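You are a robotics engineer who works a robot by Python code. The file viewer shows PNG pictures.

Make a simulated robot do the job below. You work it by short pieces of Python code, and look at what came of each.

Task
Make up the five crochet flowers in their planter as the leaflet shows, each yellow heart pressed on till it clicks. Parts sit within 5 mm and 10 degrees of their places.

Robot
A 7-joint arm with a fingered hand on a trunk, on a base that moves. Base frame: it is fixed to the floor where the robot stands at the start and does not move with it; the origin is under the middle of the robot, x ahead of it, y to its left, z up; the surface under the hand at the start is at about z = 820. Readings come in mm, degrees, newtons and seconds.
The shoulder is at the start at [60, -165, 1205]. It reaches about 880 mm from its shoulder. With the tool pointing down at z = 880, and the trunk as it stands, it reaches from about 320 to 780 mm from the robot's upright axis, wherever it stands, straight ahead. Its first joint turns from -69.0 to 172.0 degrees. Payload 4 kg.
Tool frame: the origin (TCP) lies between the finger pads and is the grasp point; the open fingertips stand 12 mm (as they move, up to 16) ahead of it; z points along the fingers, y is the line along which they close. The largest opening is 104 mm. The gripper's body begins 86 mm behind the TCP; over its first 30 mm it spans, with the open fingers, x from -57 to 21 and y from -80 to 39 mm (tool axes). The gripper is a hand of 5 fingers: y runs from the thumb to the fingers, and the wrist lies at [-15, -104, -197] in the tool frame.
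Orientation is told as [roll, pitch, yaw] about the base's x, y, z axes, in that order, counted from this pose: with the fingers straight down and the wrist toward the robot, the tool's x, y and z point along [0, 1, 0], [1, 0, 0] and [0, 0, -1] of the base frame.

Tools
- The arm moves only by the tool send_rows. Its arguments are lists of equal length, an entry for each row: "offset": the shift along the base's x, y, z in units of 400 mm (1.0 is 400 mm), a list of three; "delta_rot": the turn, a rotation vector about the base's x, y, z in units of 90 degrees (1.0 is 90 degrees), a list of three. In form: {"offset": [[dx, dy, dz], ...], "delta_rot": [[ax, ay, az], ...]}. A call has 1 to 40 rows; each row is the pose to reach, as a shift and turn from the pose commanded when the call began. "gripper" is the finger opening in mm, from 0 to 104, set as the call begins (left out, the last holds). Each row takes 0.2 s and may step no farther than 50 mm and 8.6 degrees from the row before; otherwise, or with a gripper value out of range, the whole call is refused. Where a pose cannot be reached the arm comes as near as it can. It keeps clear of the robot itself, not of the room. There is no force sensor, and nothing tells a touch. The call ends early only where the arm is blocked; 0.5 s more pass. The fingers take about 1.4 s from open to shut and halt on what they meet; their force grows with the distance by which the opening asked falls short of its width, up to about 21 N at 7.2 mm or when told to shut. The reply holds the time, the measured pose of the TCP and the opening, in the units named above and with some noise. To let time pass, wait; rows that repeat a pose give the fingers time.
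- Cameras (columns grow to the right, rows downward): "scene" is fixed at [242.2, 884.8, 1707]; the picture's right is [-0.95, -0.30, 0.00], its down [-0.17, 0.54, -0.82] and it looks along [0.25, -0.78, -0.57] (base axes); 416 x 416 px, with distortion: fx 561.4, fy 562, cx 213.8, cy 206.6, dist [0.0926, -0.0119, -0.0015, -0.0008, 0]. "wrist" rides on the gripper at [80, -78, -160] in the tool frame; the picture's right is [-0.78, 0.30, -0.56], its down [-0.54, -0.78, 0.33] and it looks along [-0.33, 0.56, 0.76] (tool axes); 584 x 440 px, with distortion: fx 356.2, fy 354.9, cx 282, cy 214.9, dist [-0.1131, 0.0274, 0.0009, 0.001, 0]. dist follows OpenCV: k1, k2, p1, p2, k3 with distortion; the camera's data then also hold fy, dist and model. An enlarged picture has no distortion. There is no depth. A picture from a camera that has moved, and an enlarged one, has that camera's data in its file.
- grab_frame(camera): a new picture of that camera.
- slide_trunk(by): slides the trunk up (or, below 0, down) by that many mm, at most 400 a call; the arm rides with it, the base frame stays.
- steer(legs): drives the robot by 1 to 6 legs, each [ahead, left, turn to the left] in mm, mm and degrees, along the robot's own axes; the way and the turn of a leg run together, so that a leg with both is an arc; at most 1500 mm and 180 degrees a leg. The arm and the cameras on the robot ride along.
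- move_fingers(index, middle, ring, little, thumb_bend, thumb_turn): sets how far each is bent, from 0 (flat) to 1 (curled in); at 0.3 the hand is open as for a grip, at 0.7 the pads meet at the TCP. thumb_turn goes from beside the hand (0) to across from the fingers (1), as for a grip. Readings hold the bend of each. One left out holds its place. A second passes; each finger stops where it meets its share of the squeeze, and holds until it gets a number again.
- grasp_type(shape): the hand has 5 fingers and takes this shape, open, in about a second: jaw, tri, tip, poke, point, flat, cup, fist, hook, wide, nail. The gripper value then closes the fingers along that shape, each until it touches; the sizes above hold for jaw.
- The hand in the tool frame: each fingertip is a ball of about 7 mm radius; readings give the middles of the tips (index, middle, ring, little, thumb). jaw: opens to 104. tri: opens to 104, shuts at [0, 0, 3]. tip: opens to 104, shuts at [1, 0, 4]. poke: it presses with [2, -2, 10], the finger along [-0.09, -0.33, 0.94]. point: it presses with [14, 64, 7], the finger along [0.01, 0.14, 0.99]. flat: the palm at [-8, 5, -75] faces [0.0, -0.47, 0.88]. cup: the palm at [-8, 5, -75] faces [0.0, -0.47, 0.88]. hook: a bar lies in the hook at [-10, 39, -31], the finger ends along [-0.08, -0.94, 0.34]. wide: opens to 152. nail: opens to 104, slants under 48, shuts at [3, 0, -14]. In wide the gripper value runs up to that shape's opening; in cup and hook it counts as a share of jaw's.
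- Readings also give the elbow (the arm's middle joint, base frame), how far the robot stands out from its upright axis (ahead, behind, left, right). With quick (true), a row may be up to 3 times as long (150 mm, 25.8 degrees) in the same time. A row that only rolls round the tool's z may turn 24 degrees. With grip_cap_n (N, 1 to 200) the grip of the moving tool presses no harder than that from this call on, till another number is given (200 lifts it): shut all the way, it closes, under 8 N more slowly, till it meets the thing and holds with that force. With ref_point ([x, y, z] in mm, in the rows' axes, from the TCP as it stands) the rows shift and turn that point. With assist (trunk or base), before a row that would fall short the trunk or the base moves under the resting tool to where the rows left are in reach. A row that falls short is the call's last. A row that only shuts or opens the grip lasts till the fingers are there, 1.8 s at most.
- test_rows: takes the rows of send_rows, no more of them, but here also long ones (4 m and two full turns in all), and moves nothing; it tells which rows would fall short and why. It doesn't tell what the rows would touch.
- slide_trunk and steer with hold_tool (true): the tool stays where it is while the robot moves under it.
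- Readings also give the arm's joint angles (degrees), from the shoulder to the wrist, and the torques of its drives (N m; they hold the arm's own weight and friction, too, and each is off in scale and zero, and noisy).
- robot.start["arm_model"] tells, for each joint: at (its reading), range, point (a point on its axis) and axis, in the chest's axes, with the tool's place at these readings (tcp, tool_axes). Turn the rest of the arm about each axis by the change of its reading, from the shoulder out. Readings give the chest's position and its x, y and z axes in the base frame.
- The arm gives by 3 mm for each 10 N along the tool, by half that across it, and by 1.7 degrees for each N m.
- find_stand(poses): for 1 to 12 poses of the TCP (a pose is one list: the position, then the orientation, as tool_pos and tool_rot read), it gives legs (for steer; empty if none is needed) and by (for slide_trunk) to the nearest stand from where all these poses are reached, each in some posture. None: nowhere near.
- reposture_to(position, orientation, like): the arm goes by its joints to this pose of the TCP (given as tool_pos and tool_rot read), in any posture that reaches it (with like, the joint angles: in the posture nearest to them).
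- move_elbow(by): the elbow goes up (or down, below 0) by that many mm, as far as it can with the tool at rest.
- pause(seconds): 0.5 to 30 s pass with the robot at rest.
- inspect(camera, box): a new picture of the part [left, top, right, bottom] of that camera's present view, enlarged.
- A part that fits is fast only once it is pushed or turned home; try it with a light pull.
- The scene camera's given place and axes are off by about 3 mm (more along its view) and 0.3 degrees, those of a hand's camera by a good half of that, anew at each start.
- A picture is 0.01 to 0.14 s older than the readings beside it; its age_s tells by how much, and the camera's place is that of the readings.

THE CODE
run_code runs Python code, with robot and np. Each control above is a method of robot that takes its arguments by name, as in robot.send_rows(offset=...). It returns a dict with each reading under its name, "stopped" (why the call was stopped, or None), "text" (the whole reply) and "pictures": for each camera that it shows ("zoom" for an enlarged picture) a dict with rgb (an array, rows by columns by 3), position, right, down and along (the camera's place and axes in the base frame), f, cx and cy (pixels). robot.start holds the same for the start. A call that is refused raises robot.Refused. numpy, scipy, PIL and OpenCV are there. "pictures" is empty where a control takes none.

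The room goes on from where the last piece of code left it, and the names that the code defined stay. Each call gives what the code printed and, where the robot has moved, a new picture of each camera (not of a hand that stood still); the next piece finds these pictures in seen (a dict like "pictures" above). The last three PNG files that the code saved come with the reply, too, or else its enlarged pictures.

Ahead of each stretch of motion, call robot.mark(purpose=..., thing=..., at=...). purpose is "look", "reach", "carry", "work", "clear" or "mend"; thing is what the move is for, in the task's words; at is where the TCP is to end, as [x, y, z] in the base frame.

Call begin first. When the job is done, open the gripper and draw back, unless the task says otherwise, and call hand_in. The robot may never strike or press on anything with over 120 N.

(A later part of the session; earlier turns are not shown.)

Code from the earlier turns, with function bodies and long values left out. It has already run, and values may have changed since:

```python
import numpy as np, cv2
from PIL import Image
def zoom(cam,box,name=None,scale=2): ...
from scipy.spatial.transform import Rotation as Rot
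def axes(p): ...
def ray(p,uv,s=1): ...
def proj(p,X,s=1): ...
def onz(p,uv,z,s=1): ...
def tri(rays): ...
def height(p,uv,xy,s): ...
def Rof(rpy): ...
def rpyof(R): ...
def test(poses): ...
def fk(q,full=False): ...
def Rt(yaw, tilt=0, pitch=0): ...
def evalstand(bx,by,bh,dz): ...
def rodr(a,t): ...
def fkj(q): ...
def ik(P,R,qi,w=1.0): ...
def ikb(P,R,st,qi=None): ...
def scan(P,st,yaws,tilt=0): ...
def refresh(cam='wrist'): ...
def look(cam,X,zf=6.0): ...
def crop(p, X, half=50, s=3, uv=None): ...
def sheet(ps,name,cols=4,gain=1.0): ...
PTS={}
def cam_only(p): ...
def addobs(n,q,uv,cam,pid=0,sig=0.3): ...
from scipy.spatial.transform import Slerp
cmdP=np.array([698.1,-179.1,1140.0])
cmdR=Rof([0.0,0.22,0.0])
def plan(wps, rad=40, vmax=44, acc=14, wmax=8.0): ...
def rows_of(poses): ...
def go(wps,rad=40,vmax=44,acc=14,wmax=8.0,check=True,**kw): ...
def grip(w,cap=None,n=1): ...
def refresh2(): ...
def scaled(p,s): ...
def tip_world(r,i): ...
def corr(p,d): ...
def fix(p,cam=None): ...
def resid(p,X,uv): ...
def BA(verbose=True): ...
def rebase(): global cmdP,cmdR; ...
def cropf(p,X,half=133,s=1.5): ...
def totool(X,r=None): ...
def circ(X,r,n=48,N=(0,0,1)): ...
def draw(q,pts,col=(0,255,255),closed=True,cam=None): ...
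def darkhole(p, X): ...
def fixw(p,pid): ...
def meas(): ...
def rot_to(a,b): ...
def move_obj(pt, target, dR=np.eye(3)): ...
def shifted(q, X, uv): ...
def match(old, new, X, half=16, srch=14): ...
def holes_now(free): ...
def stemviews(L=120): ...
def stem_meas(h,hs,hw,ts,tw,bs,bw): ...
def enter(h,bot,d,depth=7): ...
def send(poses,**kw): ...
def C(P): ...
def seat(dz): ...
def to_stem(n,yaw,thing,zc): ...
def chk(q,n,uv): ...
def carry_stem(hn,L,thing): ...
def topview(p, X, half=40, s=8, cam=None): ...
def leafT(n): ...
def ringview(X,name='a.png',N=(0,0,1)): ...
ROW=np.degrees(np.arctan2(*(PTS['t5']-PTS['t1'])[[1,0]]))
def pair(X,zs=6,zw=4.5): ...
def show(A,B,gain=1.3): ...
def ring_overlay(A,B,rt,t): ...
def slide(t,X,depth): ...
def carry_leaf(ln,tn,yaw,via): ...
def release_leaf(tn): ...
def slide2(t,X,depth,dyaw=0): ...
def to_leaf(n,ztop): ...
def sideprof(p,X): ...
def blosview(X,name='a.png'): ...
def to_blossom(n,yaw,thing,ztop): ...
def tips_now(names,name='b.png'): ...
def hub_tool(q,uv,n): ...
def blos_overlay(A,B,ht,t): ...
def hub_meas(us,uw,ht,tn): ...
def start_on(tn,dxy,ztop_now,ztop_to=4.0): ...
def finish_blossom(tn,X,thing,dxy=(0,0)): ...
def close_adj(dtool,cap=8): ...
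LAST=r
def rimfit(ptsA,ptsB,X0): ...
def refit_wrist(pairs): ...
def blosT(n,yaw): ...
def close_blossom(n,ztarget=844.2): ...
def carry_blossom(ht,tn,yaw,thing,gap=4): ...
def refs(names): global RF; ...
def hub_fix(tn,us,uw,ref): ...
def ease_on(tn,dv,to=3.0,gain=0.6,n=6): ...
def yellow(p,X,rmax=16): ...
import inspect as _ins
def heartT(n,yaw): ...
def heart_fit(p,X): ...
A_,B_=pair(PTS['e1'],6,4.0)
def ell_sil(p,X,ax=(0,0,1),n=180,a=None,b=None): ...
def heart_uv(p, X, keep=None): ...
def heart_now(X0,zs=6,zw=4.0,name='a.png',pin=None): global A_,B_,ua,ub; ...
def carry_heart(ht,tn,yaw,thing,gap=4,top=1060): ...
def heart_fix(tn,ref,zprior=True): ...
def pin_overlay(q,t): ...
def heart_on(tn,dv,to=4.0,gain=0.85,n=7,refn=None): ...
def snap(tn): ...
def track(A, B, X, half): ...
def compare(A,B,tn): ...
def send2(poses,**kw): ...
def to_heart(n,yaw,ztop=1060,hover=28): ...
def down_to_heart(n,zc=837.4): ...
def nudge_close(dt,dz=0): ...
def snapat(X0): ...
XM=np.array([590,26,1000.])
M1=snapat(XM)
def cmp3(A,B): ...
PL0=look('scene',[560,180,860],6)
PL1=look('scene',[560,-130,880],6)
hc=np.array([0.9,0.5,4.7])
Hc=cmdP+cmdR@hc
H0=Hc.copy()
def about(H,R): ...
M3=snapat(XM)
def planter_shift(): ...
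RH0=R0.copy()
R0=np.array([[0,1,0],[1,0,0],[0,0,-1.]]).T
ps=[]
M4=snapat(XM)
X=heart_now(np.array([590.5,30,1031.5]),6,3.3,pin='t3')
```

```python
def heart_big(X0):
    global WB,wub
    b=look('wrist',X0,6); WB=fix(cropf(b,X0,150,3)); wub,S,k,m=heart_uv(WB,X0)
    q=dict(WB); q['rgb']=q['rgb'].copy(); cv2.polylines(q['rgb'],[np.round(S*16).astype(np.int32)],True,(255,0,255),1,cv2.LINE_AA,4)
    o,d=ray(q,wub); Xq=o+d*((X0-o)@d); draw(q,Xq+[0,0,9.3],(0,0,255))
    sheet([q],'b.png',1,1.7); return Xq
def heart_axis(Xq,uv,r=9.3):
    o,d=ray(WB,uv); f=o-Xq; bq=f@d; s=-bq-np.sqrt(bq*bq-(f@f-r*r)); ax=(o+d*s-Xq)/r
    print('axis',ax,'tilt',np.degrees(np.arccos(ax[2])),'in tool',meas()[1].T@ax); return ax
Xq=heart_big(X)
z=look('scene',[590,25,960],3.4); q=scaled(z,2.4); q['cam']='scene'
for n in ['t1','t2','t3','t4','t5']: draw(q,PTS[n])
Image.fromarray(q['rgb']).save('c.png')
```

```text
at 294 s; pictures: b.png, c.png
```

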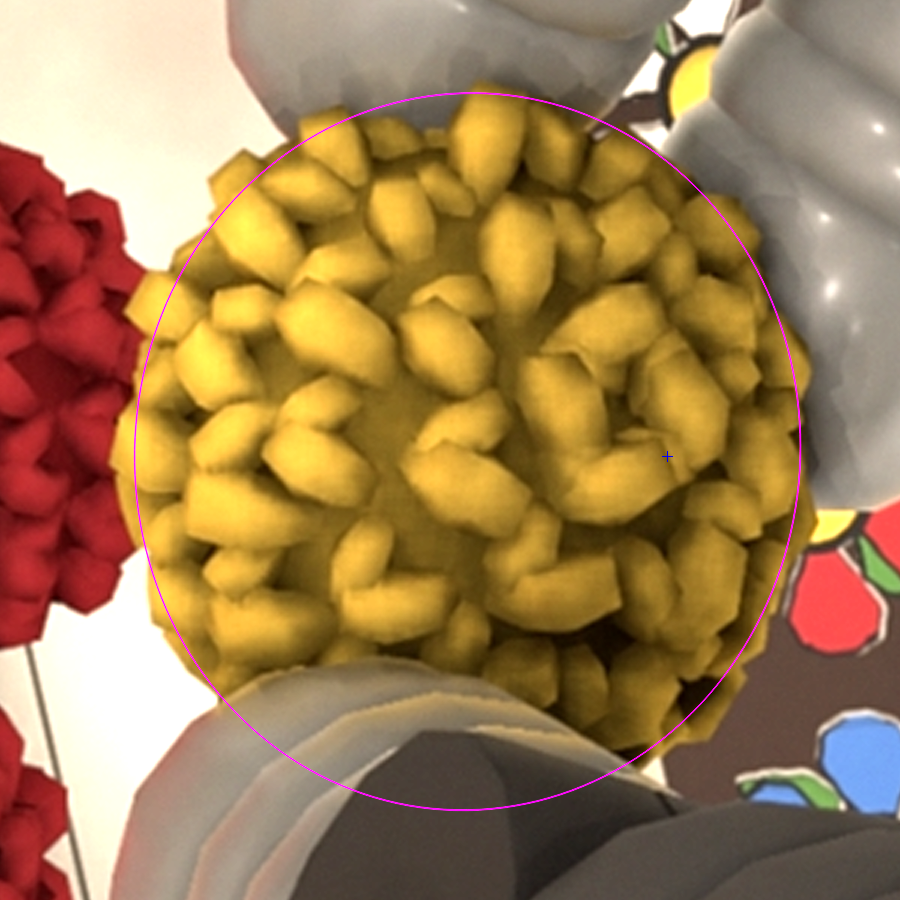

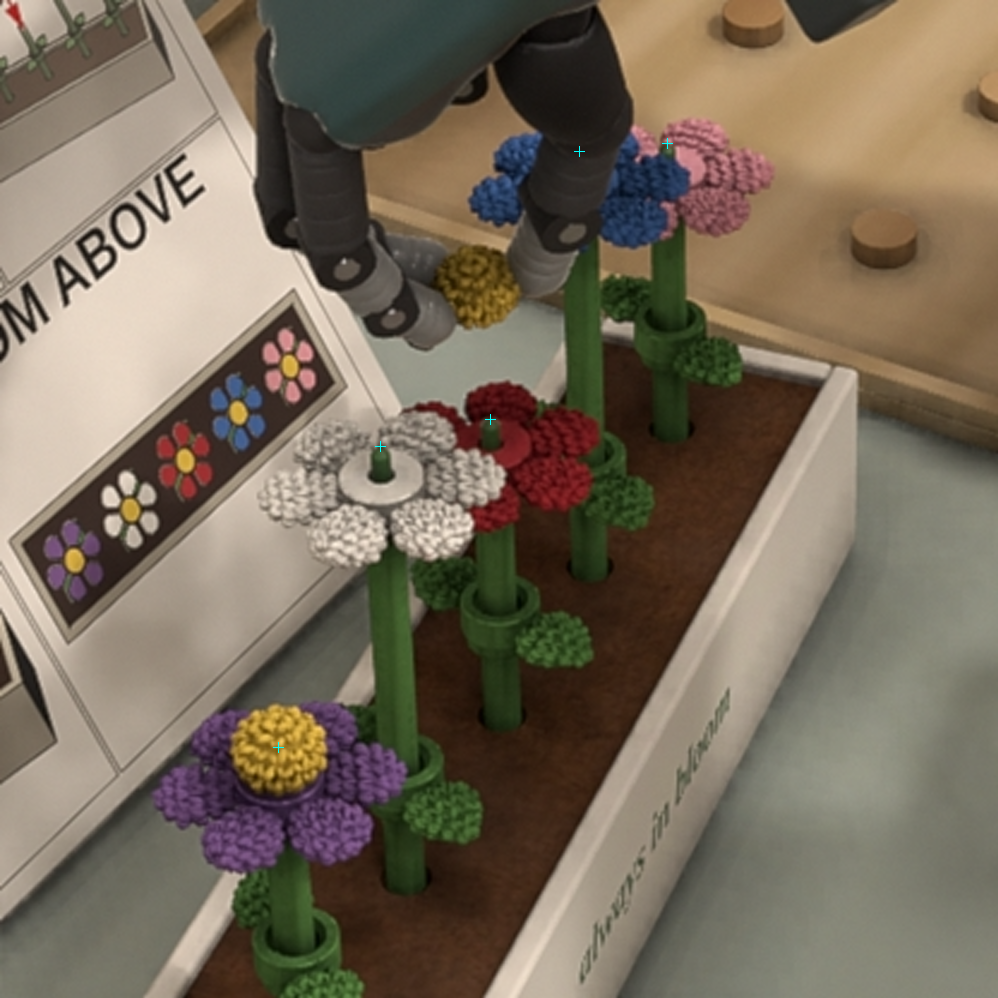

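```python
ax=heart_axis(Xq,(622,400))
P,Rm=meas(); print('heart in tool',totool(X))
print('tips rel heart along its axis',[round(float((tip_world(LAST,i)-X)@ax),1) for i in (0,1,4)])
def yawview(tn,cam='wrist'):
    t=PTS[tn]; out=[]
    for z,half in ((t[2]-12.5,40),(918,45)):
        p=look(cam,[t[0],t[1],z],3.0 if cam=='wrist' else 6)
        im=topview(p,[t[0],t[1],z],half,400/half*0.75); n=im.shape[0]; c=n/2
        for a in ([ROW+60*k for k in range(3)] if z>950 else [-41.5]):
            d=np.array([-np.sin(np.radians(a)),-np.cos(np.radians(a))])*n/2
            cv2.line(im,tuple(np.round(c-d).astype(int).tolist()),tuple(np.round(c+d).astype(int).tolist()),(0,255,255),1)
        out.append(im)
    return out
sheet(yawview('t3')+yawview('t3','scene'),'a.png',2,1.5)
```

```text
axis [-0.06  0.24  0.97] tilt 14.367635474459753 in tool [ 0.02 -0.06 -1.  ]
heart in tool [0.98 0.6  3.54]
tips rel heart along its axis [0.1, -1.7, 2.0]
at 294 s; pictures: a.png
```

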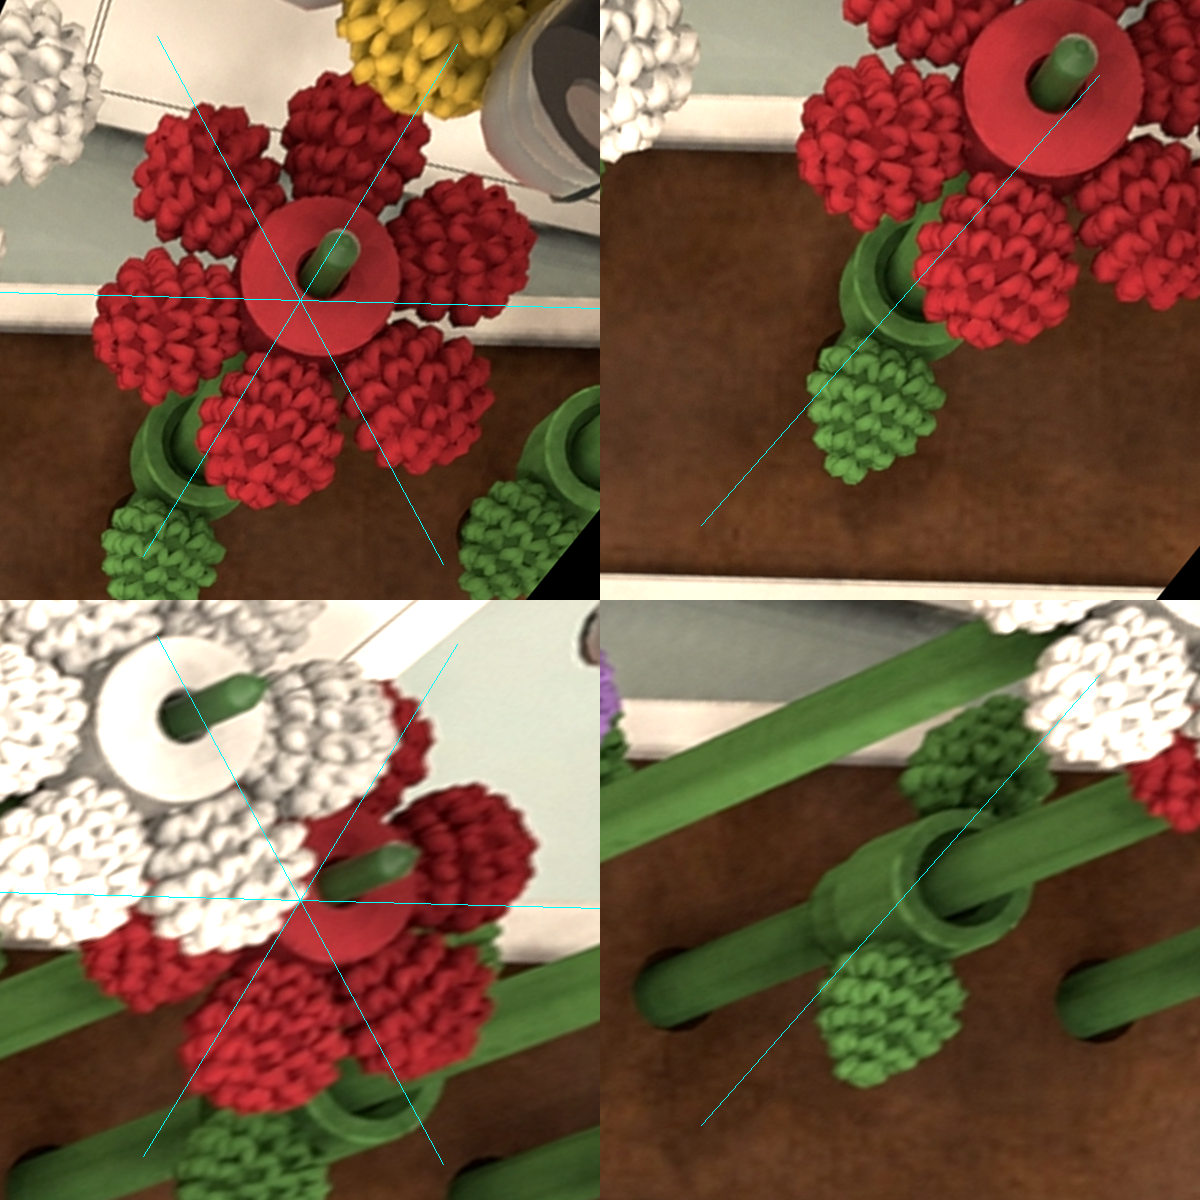

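```python
ax=heart_axis(Xq,(632,395)); axt=meas()[1].T@ax
HT=np.array([0.9,0.3,3.7])
R=Rt(30); R=rot_to(R@axt,[0,0,1])@R; print(rpyof(R))
t=PTS['t2']; T=t+[0,0,13]-R@HT
Rmid=Slerp([0,1],Rot.from_matrix([cmdR,R]))([0.35]).as_matrix()[0]
robot.mark(purpose='carry',thing='second yellow heart to the white flower',at=(T-[0,0,13]).tolist())
go([(cmdP+[0,2,22],Rmid),(C(T+[0,0,14]),R),(C(T),R,10)],rad=[15,10],vmax=26,acc=9,wmax=6); refresh2()
P,Rm=meas(); X=heart_now(P+Rm@HT,6,3.3,pin='t2')
refs(['t2','t3','t4'])
```

```text
axis [-0.01  0.24  0.97] tilt 13.621944126763974 in tool [-0.01 -0.02 -1.  ]
[-0.57  1.41 29.99]
t 295.9 rows 6 stopped None pos [592.9, 90.9, 1044.4] rot [-0.3, 1.6, 30.4] err [ 2.2  -0.02  3.51] [0.14 0.3  0.4 ] w 13.4 
  q [92.8, 12.3, -86.5, 99.8, -117.3, 75.2, -119.8] tq [19.13, 1.16, 7.29, -0.2, -0.75, -0.48, 0.01] 
  tips [[9.3, 14.2, 2.8], [-9.3, 12.5, 4.4], [-25.1, -4.7, -65.1], [-37.4, -6.5, -70.3], [-0.2, -14.7, 2.4]]
inl 0.65 -0.25 0.79 0.01 X [ 592.66   91.64 1040.42] [0.36, 0.36] tool [0.78 0.28 3.96] ('heart-pin', array([ 0.72,  0.67, 13.85]))
['t2', 't3']
at 296 s; pictures: scene, wrist, a.png, b.png
```

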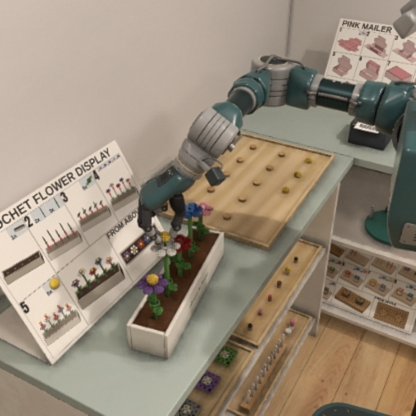

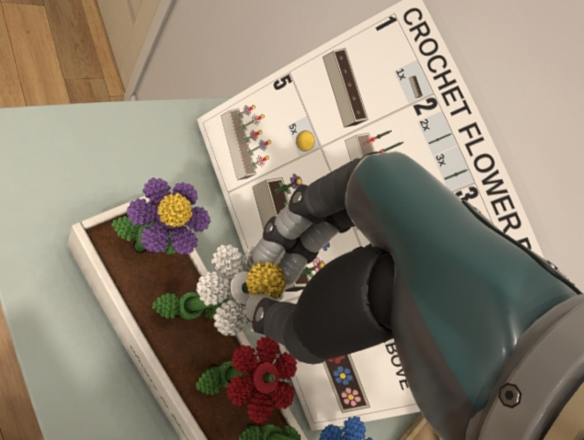

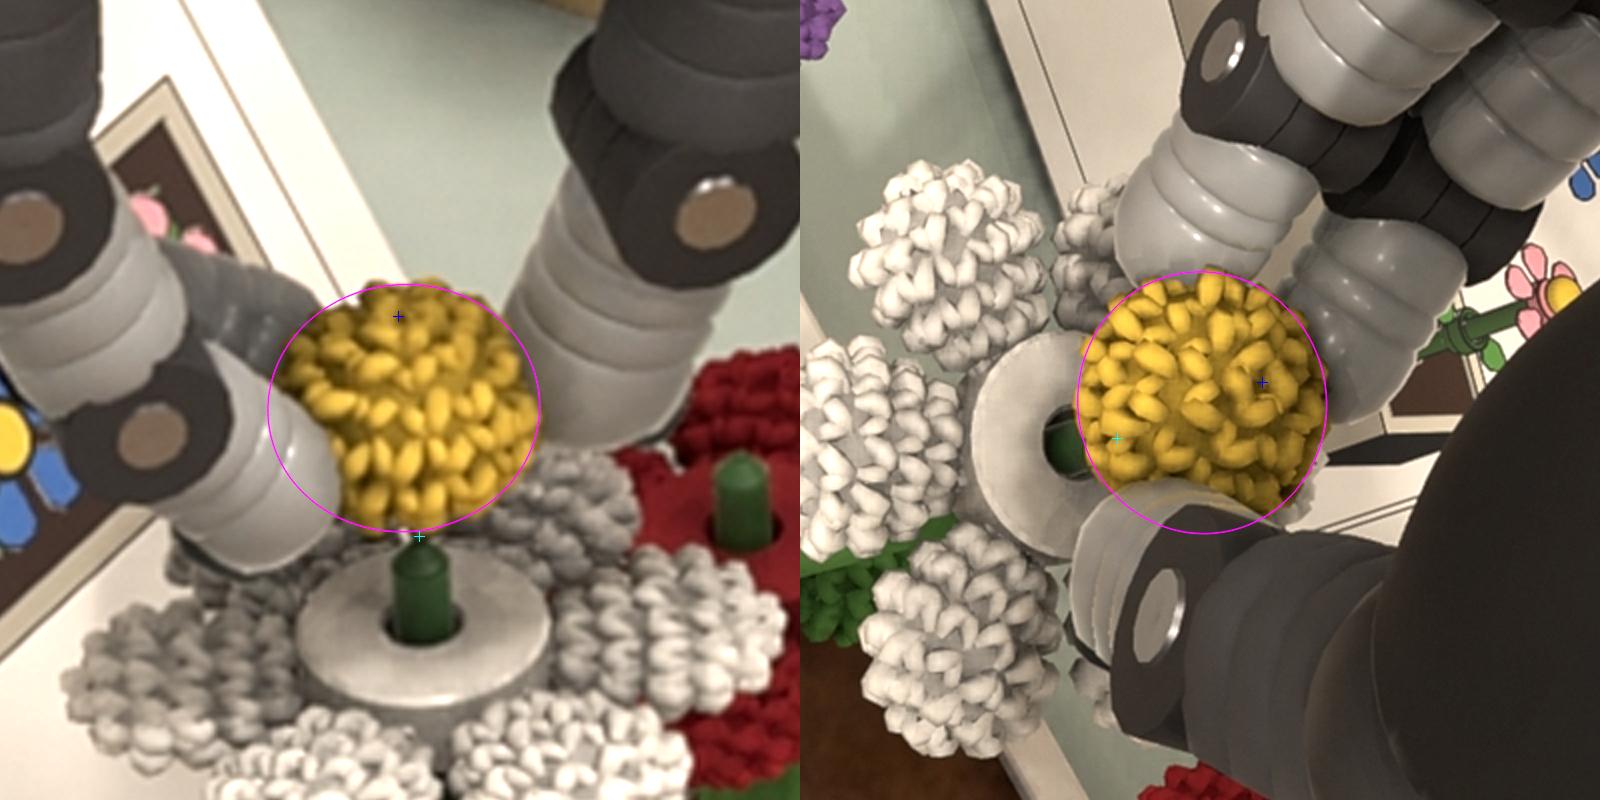

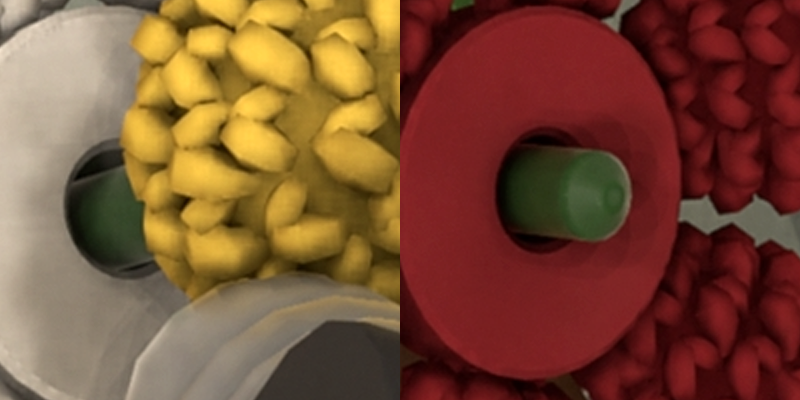

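```python
dv,B2=heart_fix('t2',{'t3':(214,197)})
A=dict(A_); A['rgb']=A['rgb'].copy(); B2['rgb']=B2['rgb'].copy()
pin_overlay(A,PTS['t2']); pin_overlay(B2,PTS['t2']); show(A,B2,1.2)
```

```text
refit [-0.46  0.07 -0.05 -0.01 -0.08  0.04] [ 0.01 -0.  ]
heart-tip [ 0.29  0.97 13.89] [0.0, 0.0] tool [1.25 0.07 3.93]
at the read height 14.113065438652256 scene [ 0.18  1.24 14.11] wrist [ 0.15  1.01 14.11]
at 296 s; pictures: a.png
```

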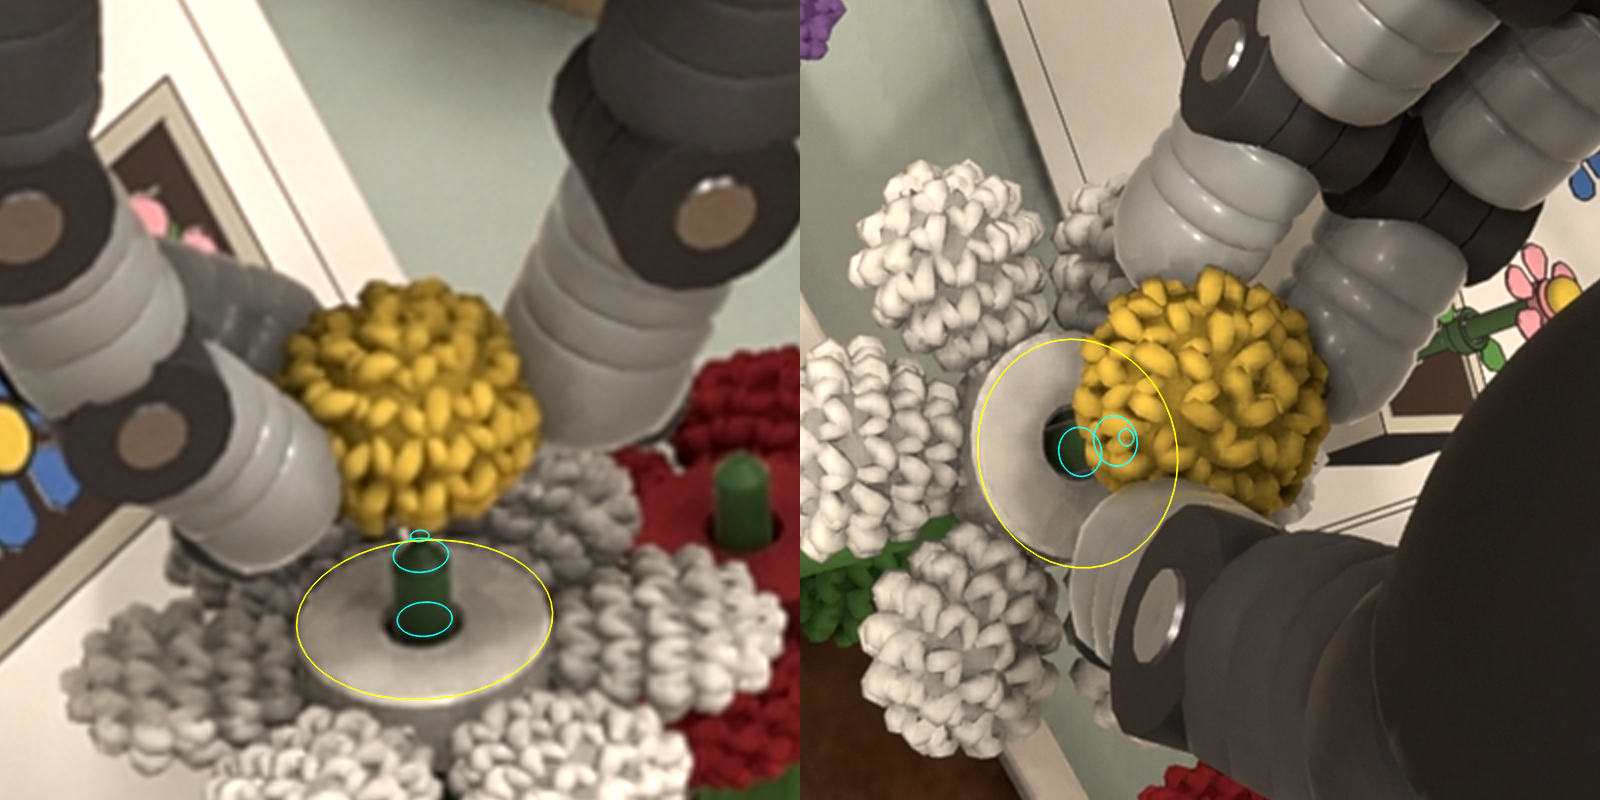

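```python
X=heart_on('t2',[0.5,0.7,13.9],3.5,gain=0.8); refs(['t3'])
```

```text
t 297.6 rows 7 stopped None pos [592.4, 89.9, 1032.5] rot [-0.4, 1.6, 30.3] err [ 2.1  -0.46  2.01] [0.05 0.25 0.3 ] w 13.8 
  q [91.8, 12.4, -87.4, 100.1, -118.6, 74.5, -119.2] tq [19.8, 0.49, 7.41, -0.28, -0.62, -0.37, -0.12] 
  tips [[8.0, 14.2, 4.0], [-8.7, 11.2, 3.0], [-25.1, -4.7, -65.1], [-37.4, -6.5, -70.3], [0.7, -15.2, 2.9]]
inl 0.7 -0.13 0.79 0.07 X [ 592.36   92.62 1029.91] [0.47, 0.47] tool [2.39 1.41 2.53] ('heart-pin', array([0.42, 1.65, 3.34]))
['t3']
at 298 s; pictures: scene, wrist, a.png, b.png
```

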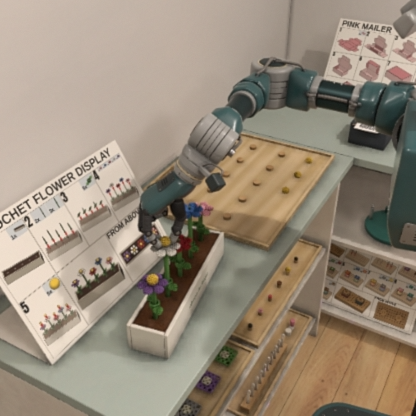

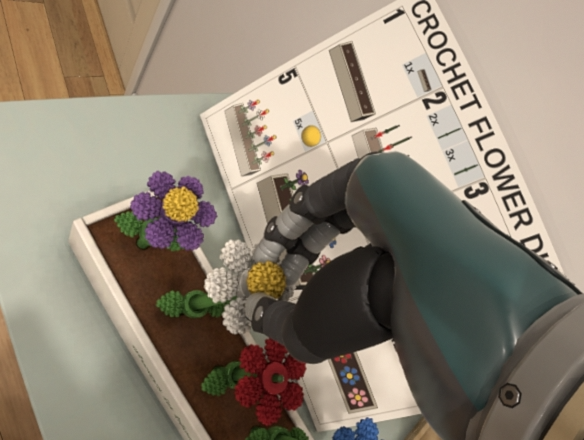

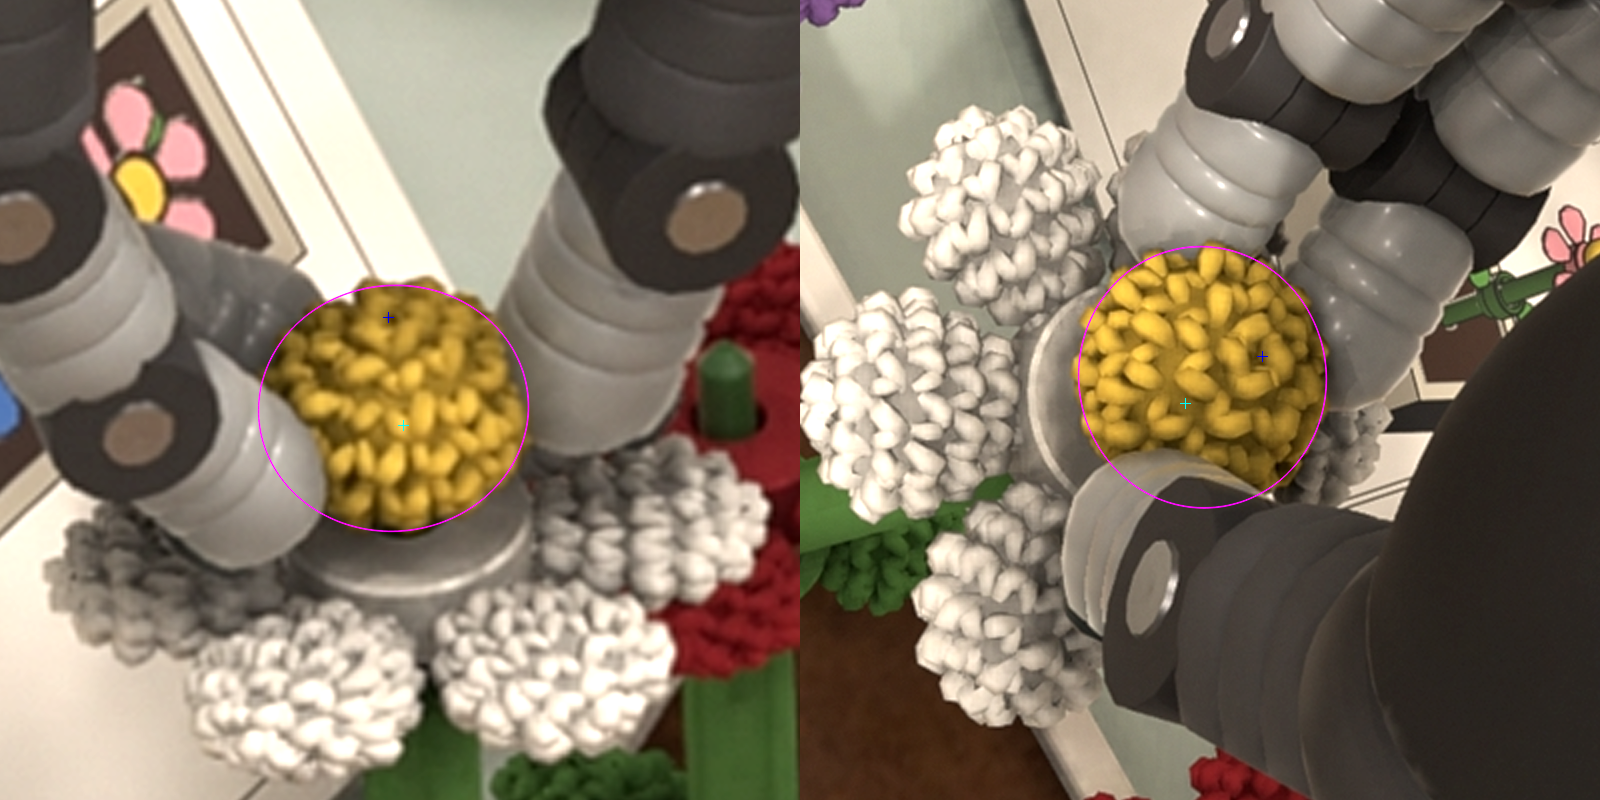

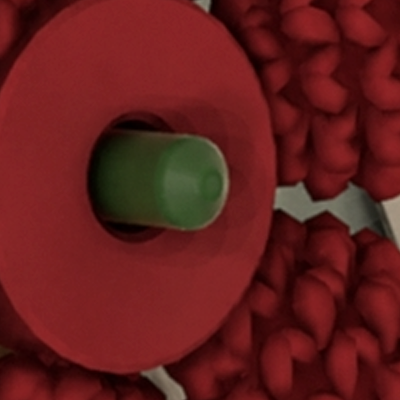

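```python
robot.mark(purpose='work',thing='press the second yellow heart onto the white flower',at=(PTS['t2']+[0,0,3]).tolist())
def compare(A,B,tn):
    t=PTS[tn]; h=track(A,B,t+[0,0,0.5],4.5); ps_=[track(A,B,X,4) for X in (t+[-10.5,17,-12],t+[10,17,-12],t+[-21,0,-12])]
    print(' heart',h,'petals',ps_)
Sa=snap('t2')
X=heart_on('t2',[0.5,0.9,3.2],-0.3,gain=0.6,n=4)
S0=snap('t2'); compare(Sa,S0,'t2')
```

```text
t 298.7 rows 4 stopped None pos [592.6, 88.3, 1030.5] rot [-0.4, 1.6, 30.4] err [ 2.6  -1.52  3.51] [0.05 0.25 0.4 ] w 14.1 
  q [91.6, 12.7, -87.5, 100.2, -118.8, 74.2, -119.3] tq [18.39, 1.01, 6.71, 0.31, -0.79, -0.46, 0.01] 
  tips [[9.2, 14.0, 1.9], [-8.7, 11.2, 3.0], [-25.1, -4.7, -65.1], [-37.4, -6.5, -70.3], [-0.8, -14.1, 3.1]]
inl 0.69 -0.19 0.79 0.08 X [ 592.97   90.15 1026.44] [0.43, 0.43] tool [1.44 1.37 4.01] ('heart-pin', array([ 1.02, -0.82, -0.13]))
 heart (0.2, -0.94, 0.92) petals [(-0.2, 1.05, 0.97), (-0.27, 0.94, 0.85), (-0.29, 0.95, 0.97)]
at 299 s; pictures: scene, wrist, a.png
```

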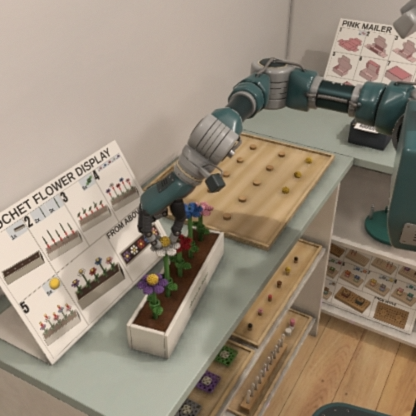

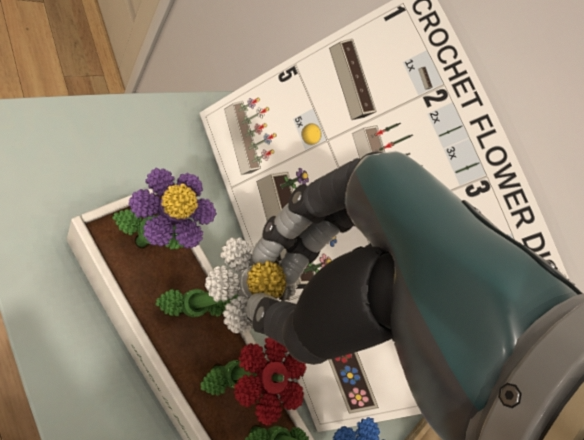

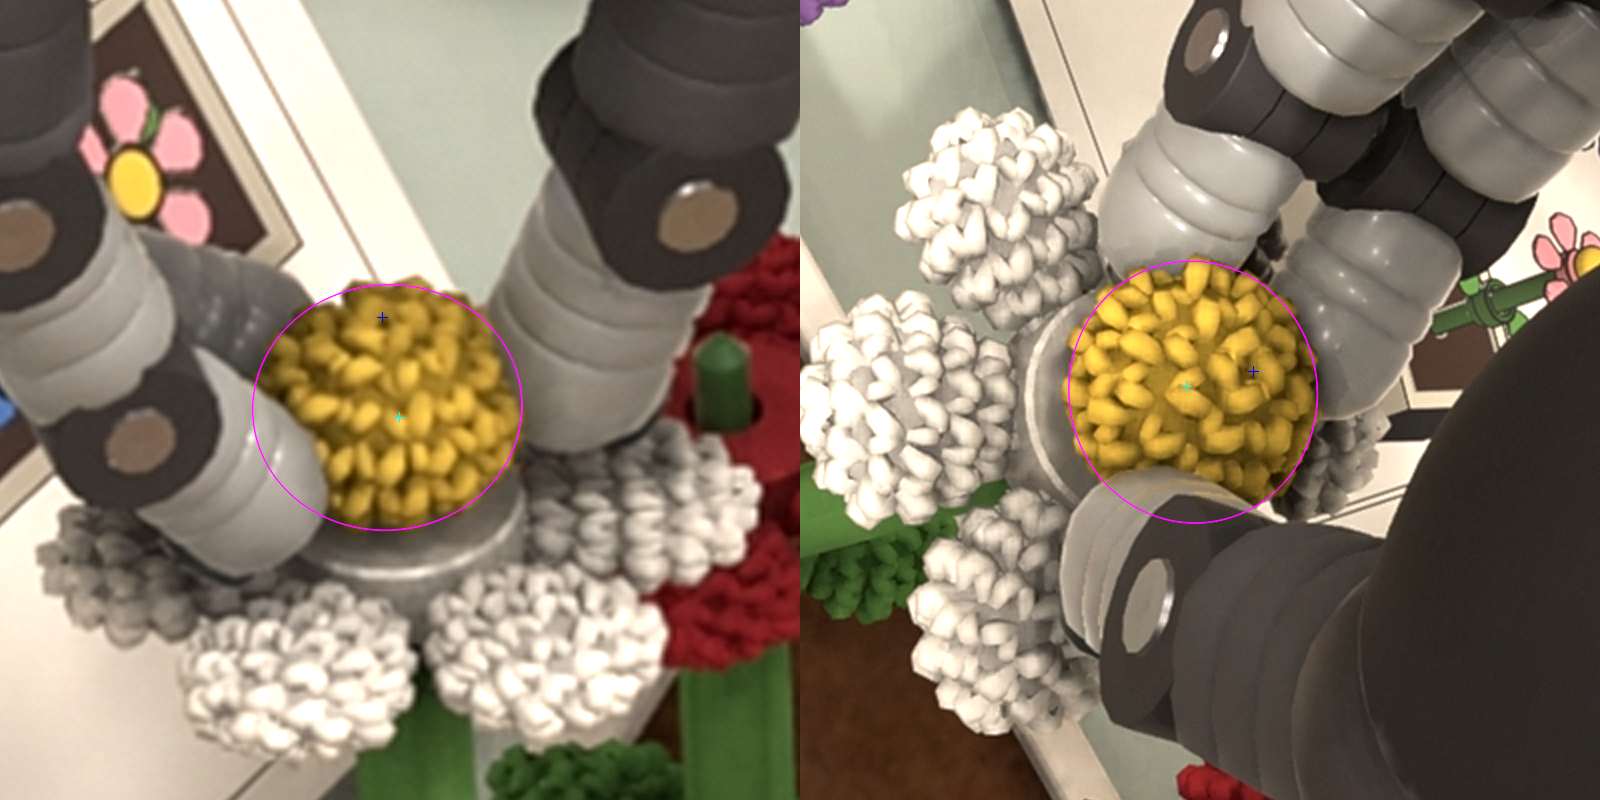

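```python
P0=cmdP.copy()
send([(P0+np.array([-0.5,0.4,-4.0])*u,cmdR) for u in (0.25,0.65,1.0)]); refresh2()
S1=snap('t2'); compare(S0,S1,'t2')
X=heart_now(PTS['t2']+[0,0,-1],6,3.3,pin='t2')
```

```text
t 299.6 rows 3 stopped None pos [591.9, 89.4, 1028.5] rot [-0.4, 1.5, 30.3] err [ 2.4  -0.82  5.51] [0.1  0.17 0.3 ] w 14.6 
  q [91.4, 12.6, -87.7, 100.2, -119.2, 74.1, -119.0] tq [16.44, 0.77, 5.55, 0.16, -0.42, -0.16, -0.02] 
  tips [[9.2, 14.0, 1.9], [-8.7, 11.2, 3.0], [-25.1, -4.7, -65.1], [-37.4, -6.5, -70.3], [-0.1, -14.8, 2.1]]
 heart (0.87, -2.29, 0.96) petals [(0.44, -1.15, 0.97), (0.54, -0.63, 0.84), (0.52, -1.37, 0.97)]
inl 0.69 -0.22 0.8 0.07 X [ 591.54   91.96 1026.15] [0.01, 0.01] tool [2.41 1.05 2.3 ] ('heart-pin', array([-0.4 ,  0.99, -0.42]))
at 300 s; pictures: scene, wrist, a.png
```

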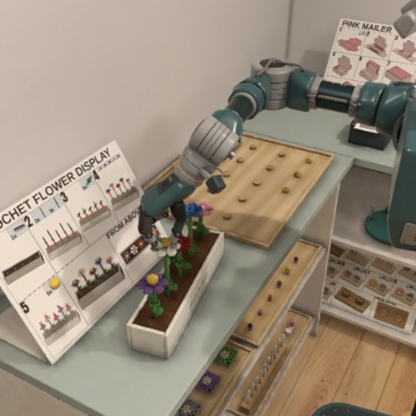

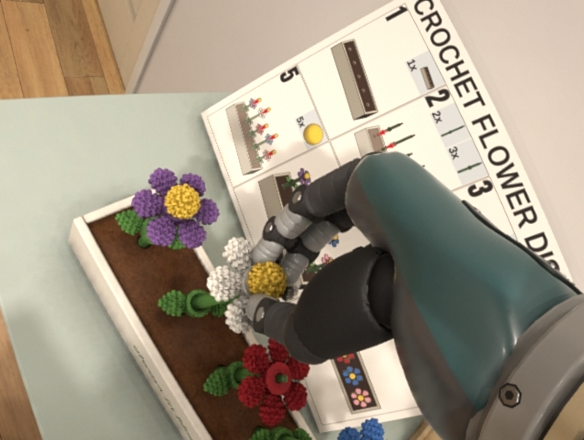

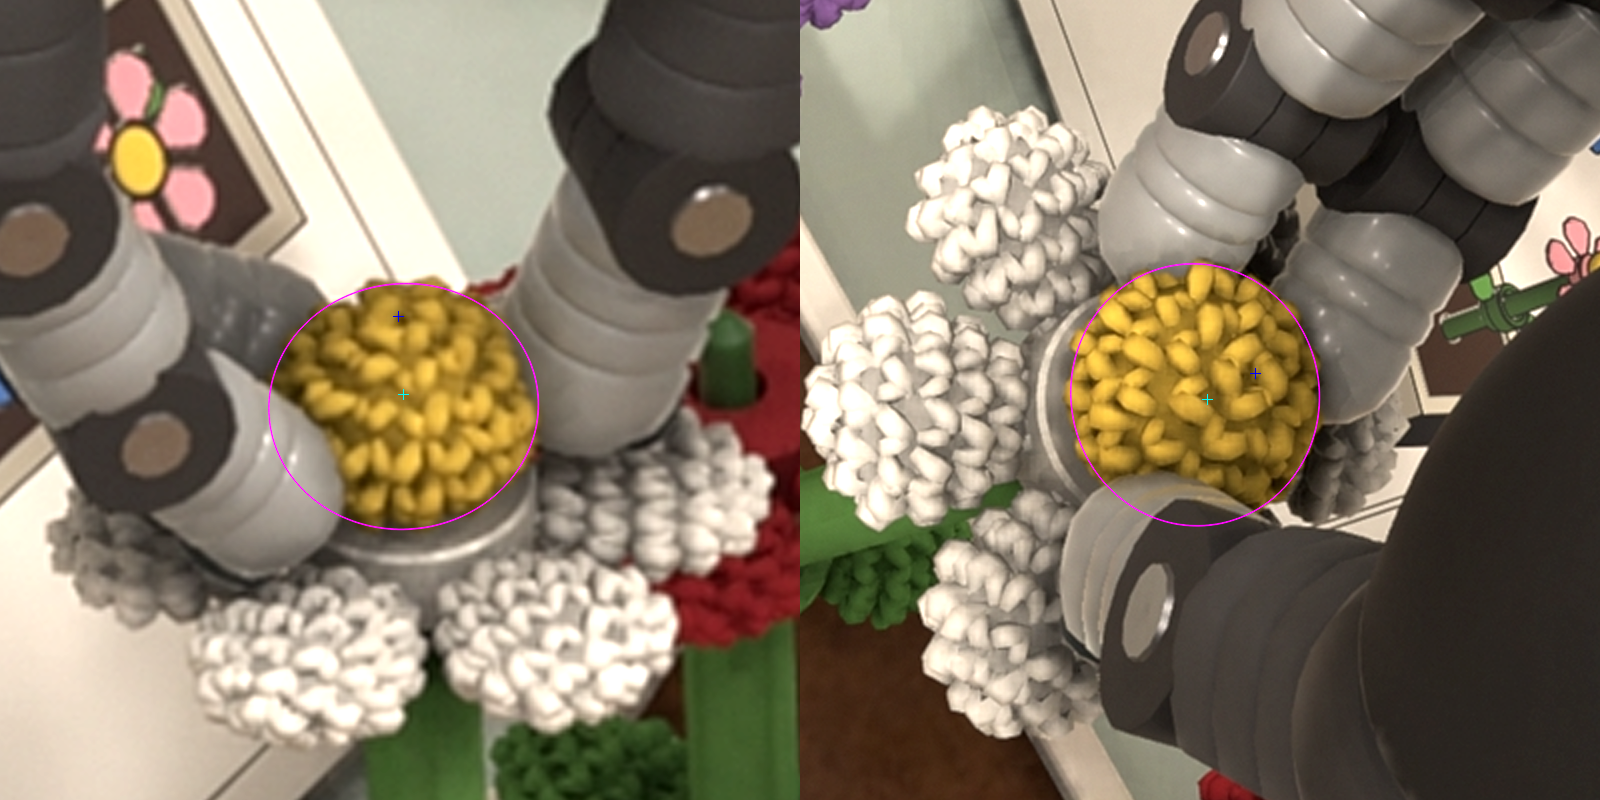

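```python
P0=cmdP.copy()
send([(P0+np.array([-0.9,-0.2,-7.0])*u,cmdR) for u in (0.2,0.55,0.85,1.0)]); refresh2()
S2=snap('t2'); compare(S1,S2,'t2')
X=heart_now(PTS['t2']+[0,0,-1],6,3.3,pin='t2')
```

```text
t 300.6 rows 4 stopped None pos [591.0, 89.0, 1027.0] rot [-0.1, 1.1, 30.5] err [ 2.4  -1.02 11.01] [ 0.56 -0.03  0.5 ] w 14.8 
  q [91.1, 12.7, -87.8, 100.4, -119.6, 73.6, -118.8] tq [10.01, 0.52, 0.63, -0.03, 0.63, 0.61, -0.17] 
  tips [[8.4, 13.5, 2.7], [-8.7, 11.2, 3.0], [-25.1, -4.7, -65.1], [-37.4, -6.5, -70.3], [0.6, -14.9, 2.3]]
 heart (0.9, -0.1, 0.97) petals [(0.73, -0.1, 0.97), (0.65, -0.0, 0.93), (0.73, -0.32, 0.96)]
inl 0.69 -0.19 0.8 0.08 X [ 590.8    91.11 1025.25] [0.31, 0.31] tool [1.92 0.93 1.73] ('heart-pin', array([-1.15,  0.14, -1.33]))
at 301 s; pictures: scene, wrist, a.png
```

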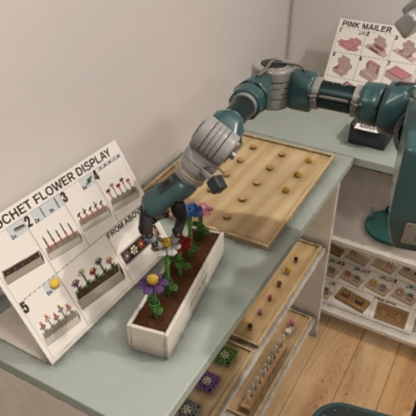

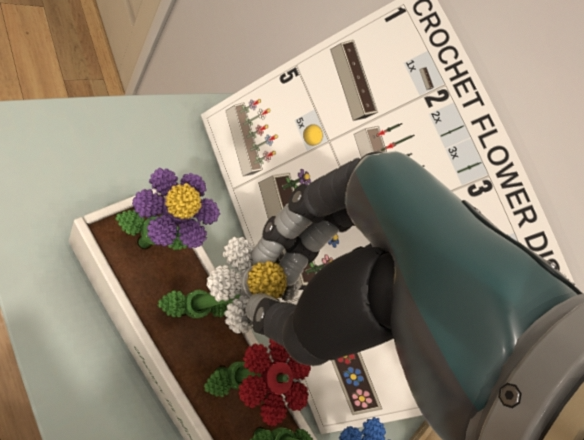

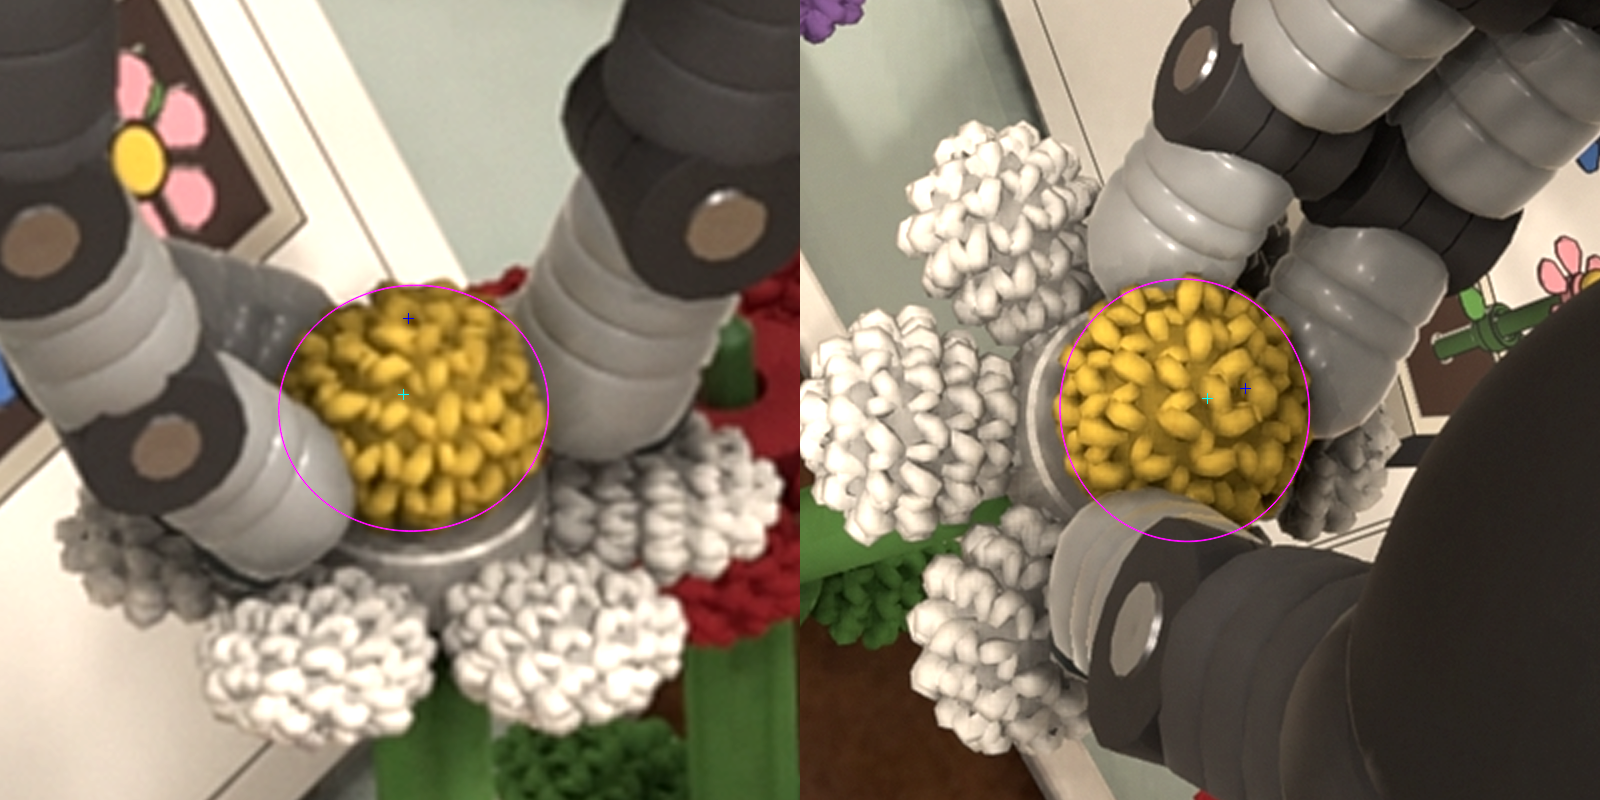

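```python
robot.mark(purpose='work',thing='light pull on the second yellow heart',at=(PTS['t2']+[0,0,7]).tolist())
P0=cmdP.copy()
send([(P0+[min(z/9,1)*1.0,min(z/9,1)*0.2,z],cmdR) for z in (2.5,6,9,11.5,13)]); refresh2()
S3=snap('t2'); compare(S1,S3,'t2')
sheet([S1,S3],'a.png',2,1.2)
```

```text
t 302.0 rows 5 stopped None pos [591.4, 89.2, 1030.3] rot [-0.5, 1.5, 30.3] err [ 1.8  -1.02  1.31] [0.02 0.12 0.31] w 15.0 
  q [91.8, 12.7, -87.5, 100.6, -118.7, 74.4, -118.9] tq [19.41, -0.03, 7.17, 0.06, -0.53, -0.21, 0.01] 
  tips [[9.6, 14.1, 3.5], [-9.4, 11.9, 2.9], [-25.1, -4.7, -65.1], [-37.4, -6.5, -70.3], [0.6, -14.9, 2.3]]
 heart (1.09, 4.06, 0.96) petals [(0.91, 3.98, 0.98), (0.86, 3.78, 0.84), (0.89, 4.2, 0.96)]
at 302 s; pictures: scene, wrist, a.png
```

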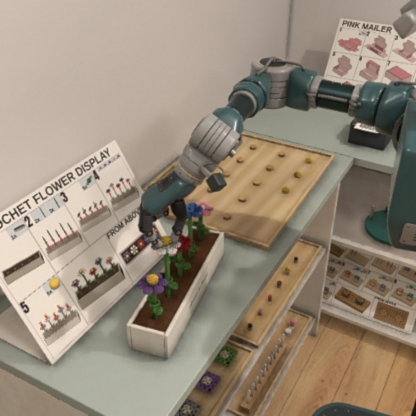

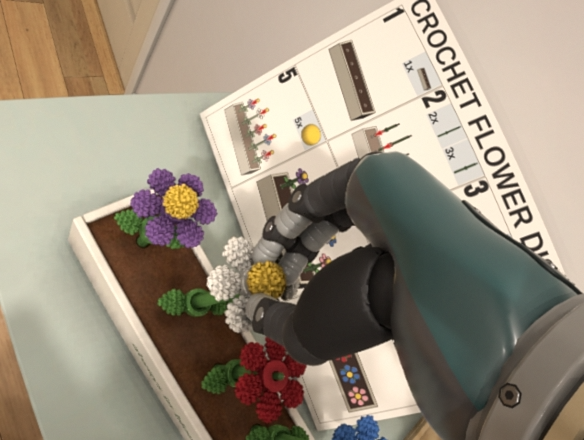

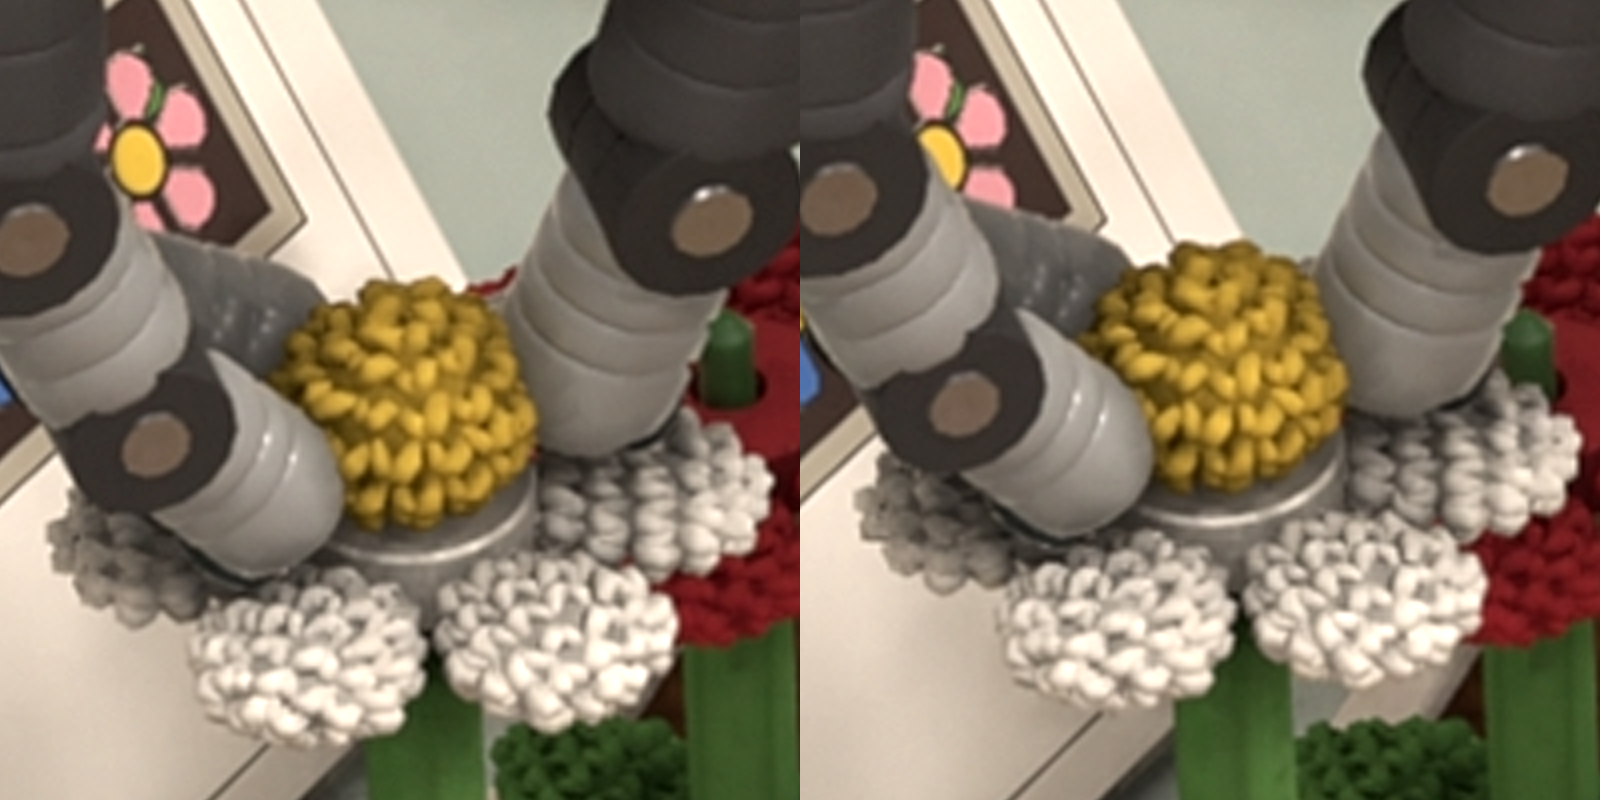

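```python
def set_down(dxyz,dyaw=0,n=3):
    Hc=cmdP+cmdR@HT; Rc=cmdR.copy(); ps=[]
    for k in range(1,n+1):
        u=k/n; u=u*u*(3-2*u); Rk=Rot.from_euler('z',dyaw*u,degrees=True).as_matrix()@Rc
        ps.append((Hc+np.array(dxyz)*u-Rk@HT,Rk))
    return send(ps)
robot.mark(purpose='work',thing='set the white flower back down in its hole',at=(PTS['t2']+[0,0,2.5]).tolist())
set_down([1.0,-0.3,-4.8],-3); refresh2()
S4=snap('t2'); compare(S1,S4,'t2')
for yw in (5,-5,-15,-25):
    wps,T,R=to_heart('e3',yw,1066); ps=plan(wps,[15,70,30]); print(yw,len(ps),test(ps+[(C(T),R)])['text'][:60])
```

```text
t 303.1 rows 3 stopped None pos [592.6, 90.8, 1028.7] rot [-0.3, 1.4, 27.2] err [2.05 0.89 4.51] [0.25 0.12 0.2 ] w 15.0 
  q [91.6, 12.1, -88.0, 100.5, -120.0, 75.8, -115.5] tq [17.22, 1.17, 6.02, -0.07, -0.45, -0.1, -0.12] 
  tips [[9.6, 14.1, 3.5], [-8.7, 10.6, 3.4], [-25.1, -4.7, -65.1], [-37.4, -6.5, -70.3], [0.6, -14.9, 2.3]]
 heart (0.1, 0.42, 0.94) petals [(0.01, 0.31, 0.97), (0.11, 0.52, 0.85), (0.18, 0.32, 0.96)]
5 19 every row is in reach
fingertips at the last pose, as now be
-5 19 every row is in reach
fingertips at the last pose, as now be
-15 19 every row is in reach
fingertips at the last pose, as now be
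-25 19 every row is in reach
fingertips at the last pose, as now be
at 303 s; pictures: scene, wrist, 834_zoom.png
```

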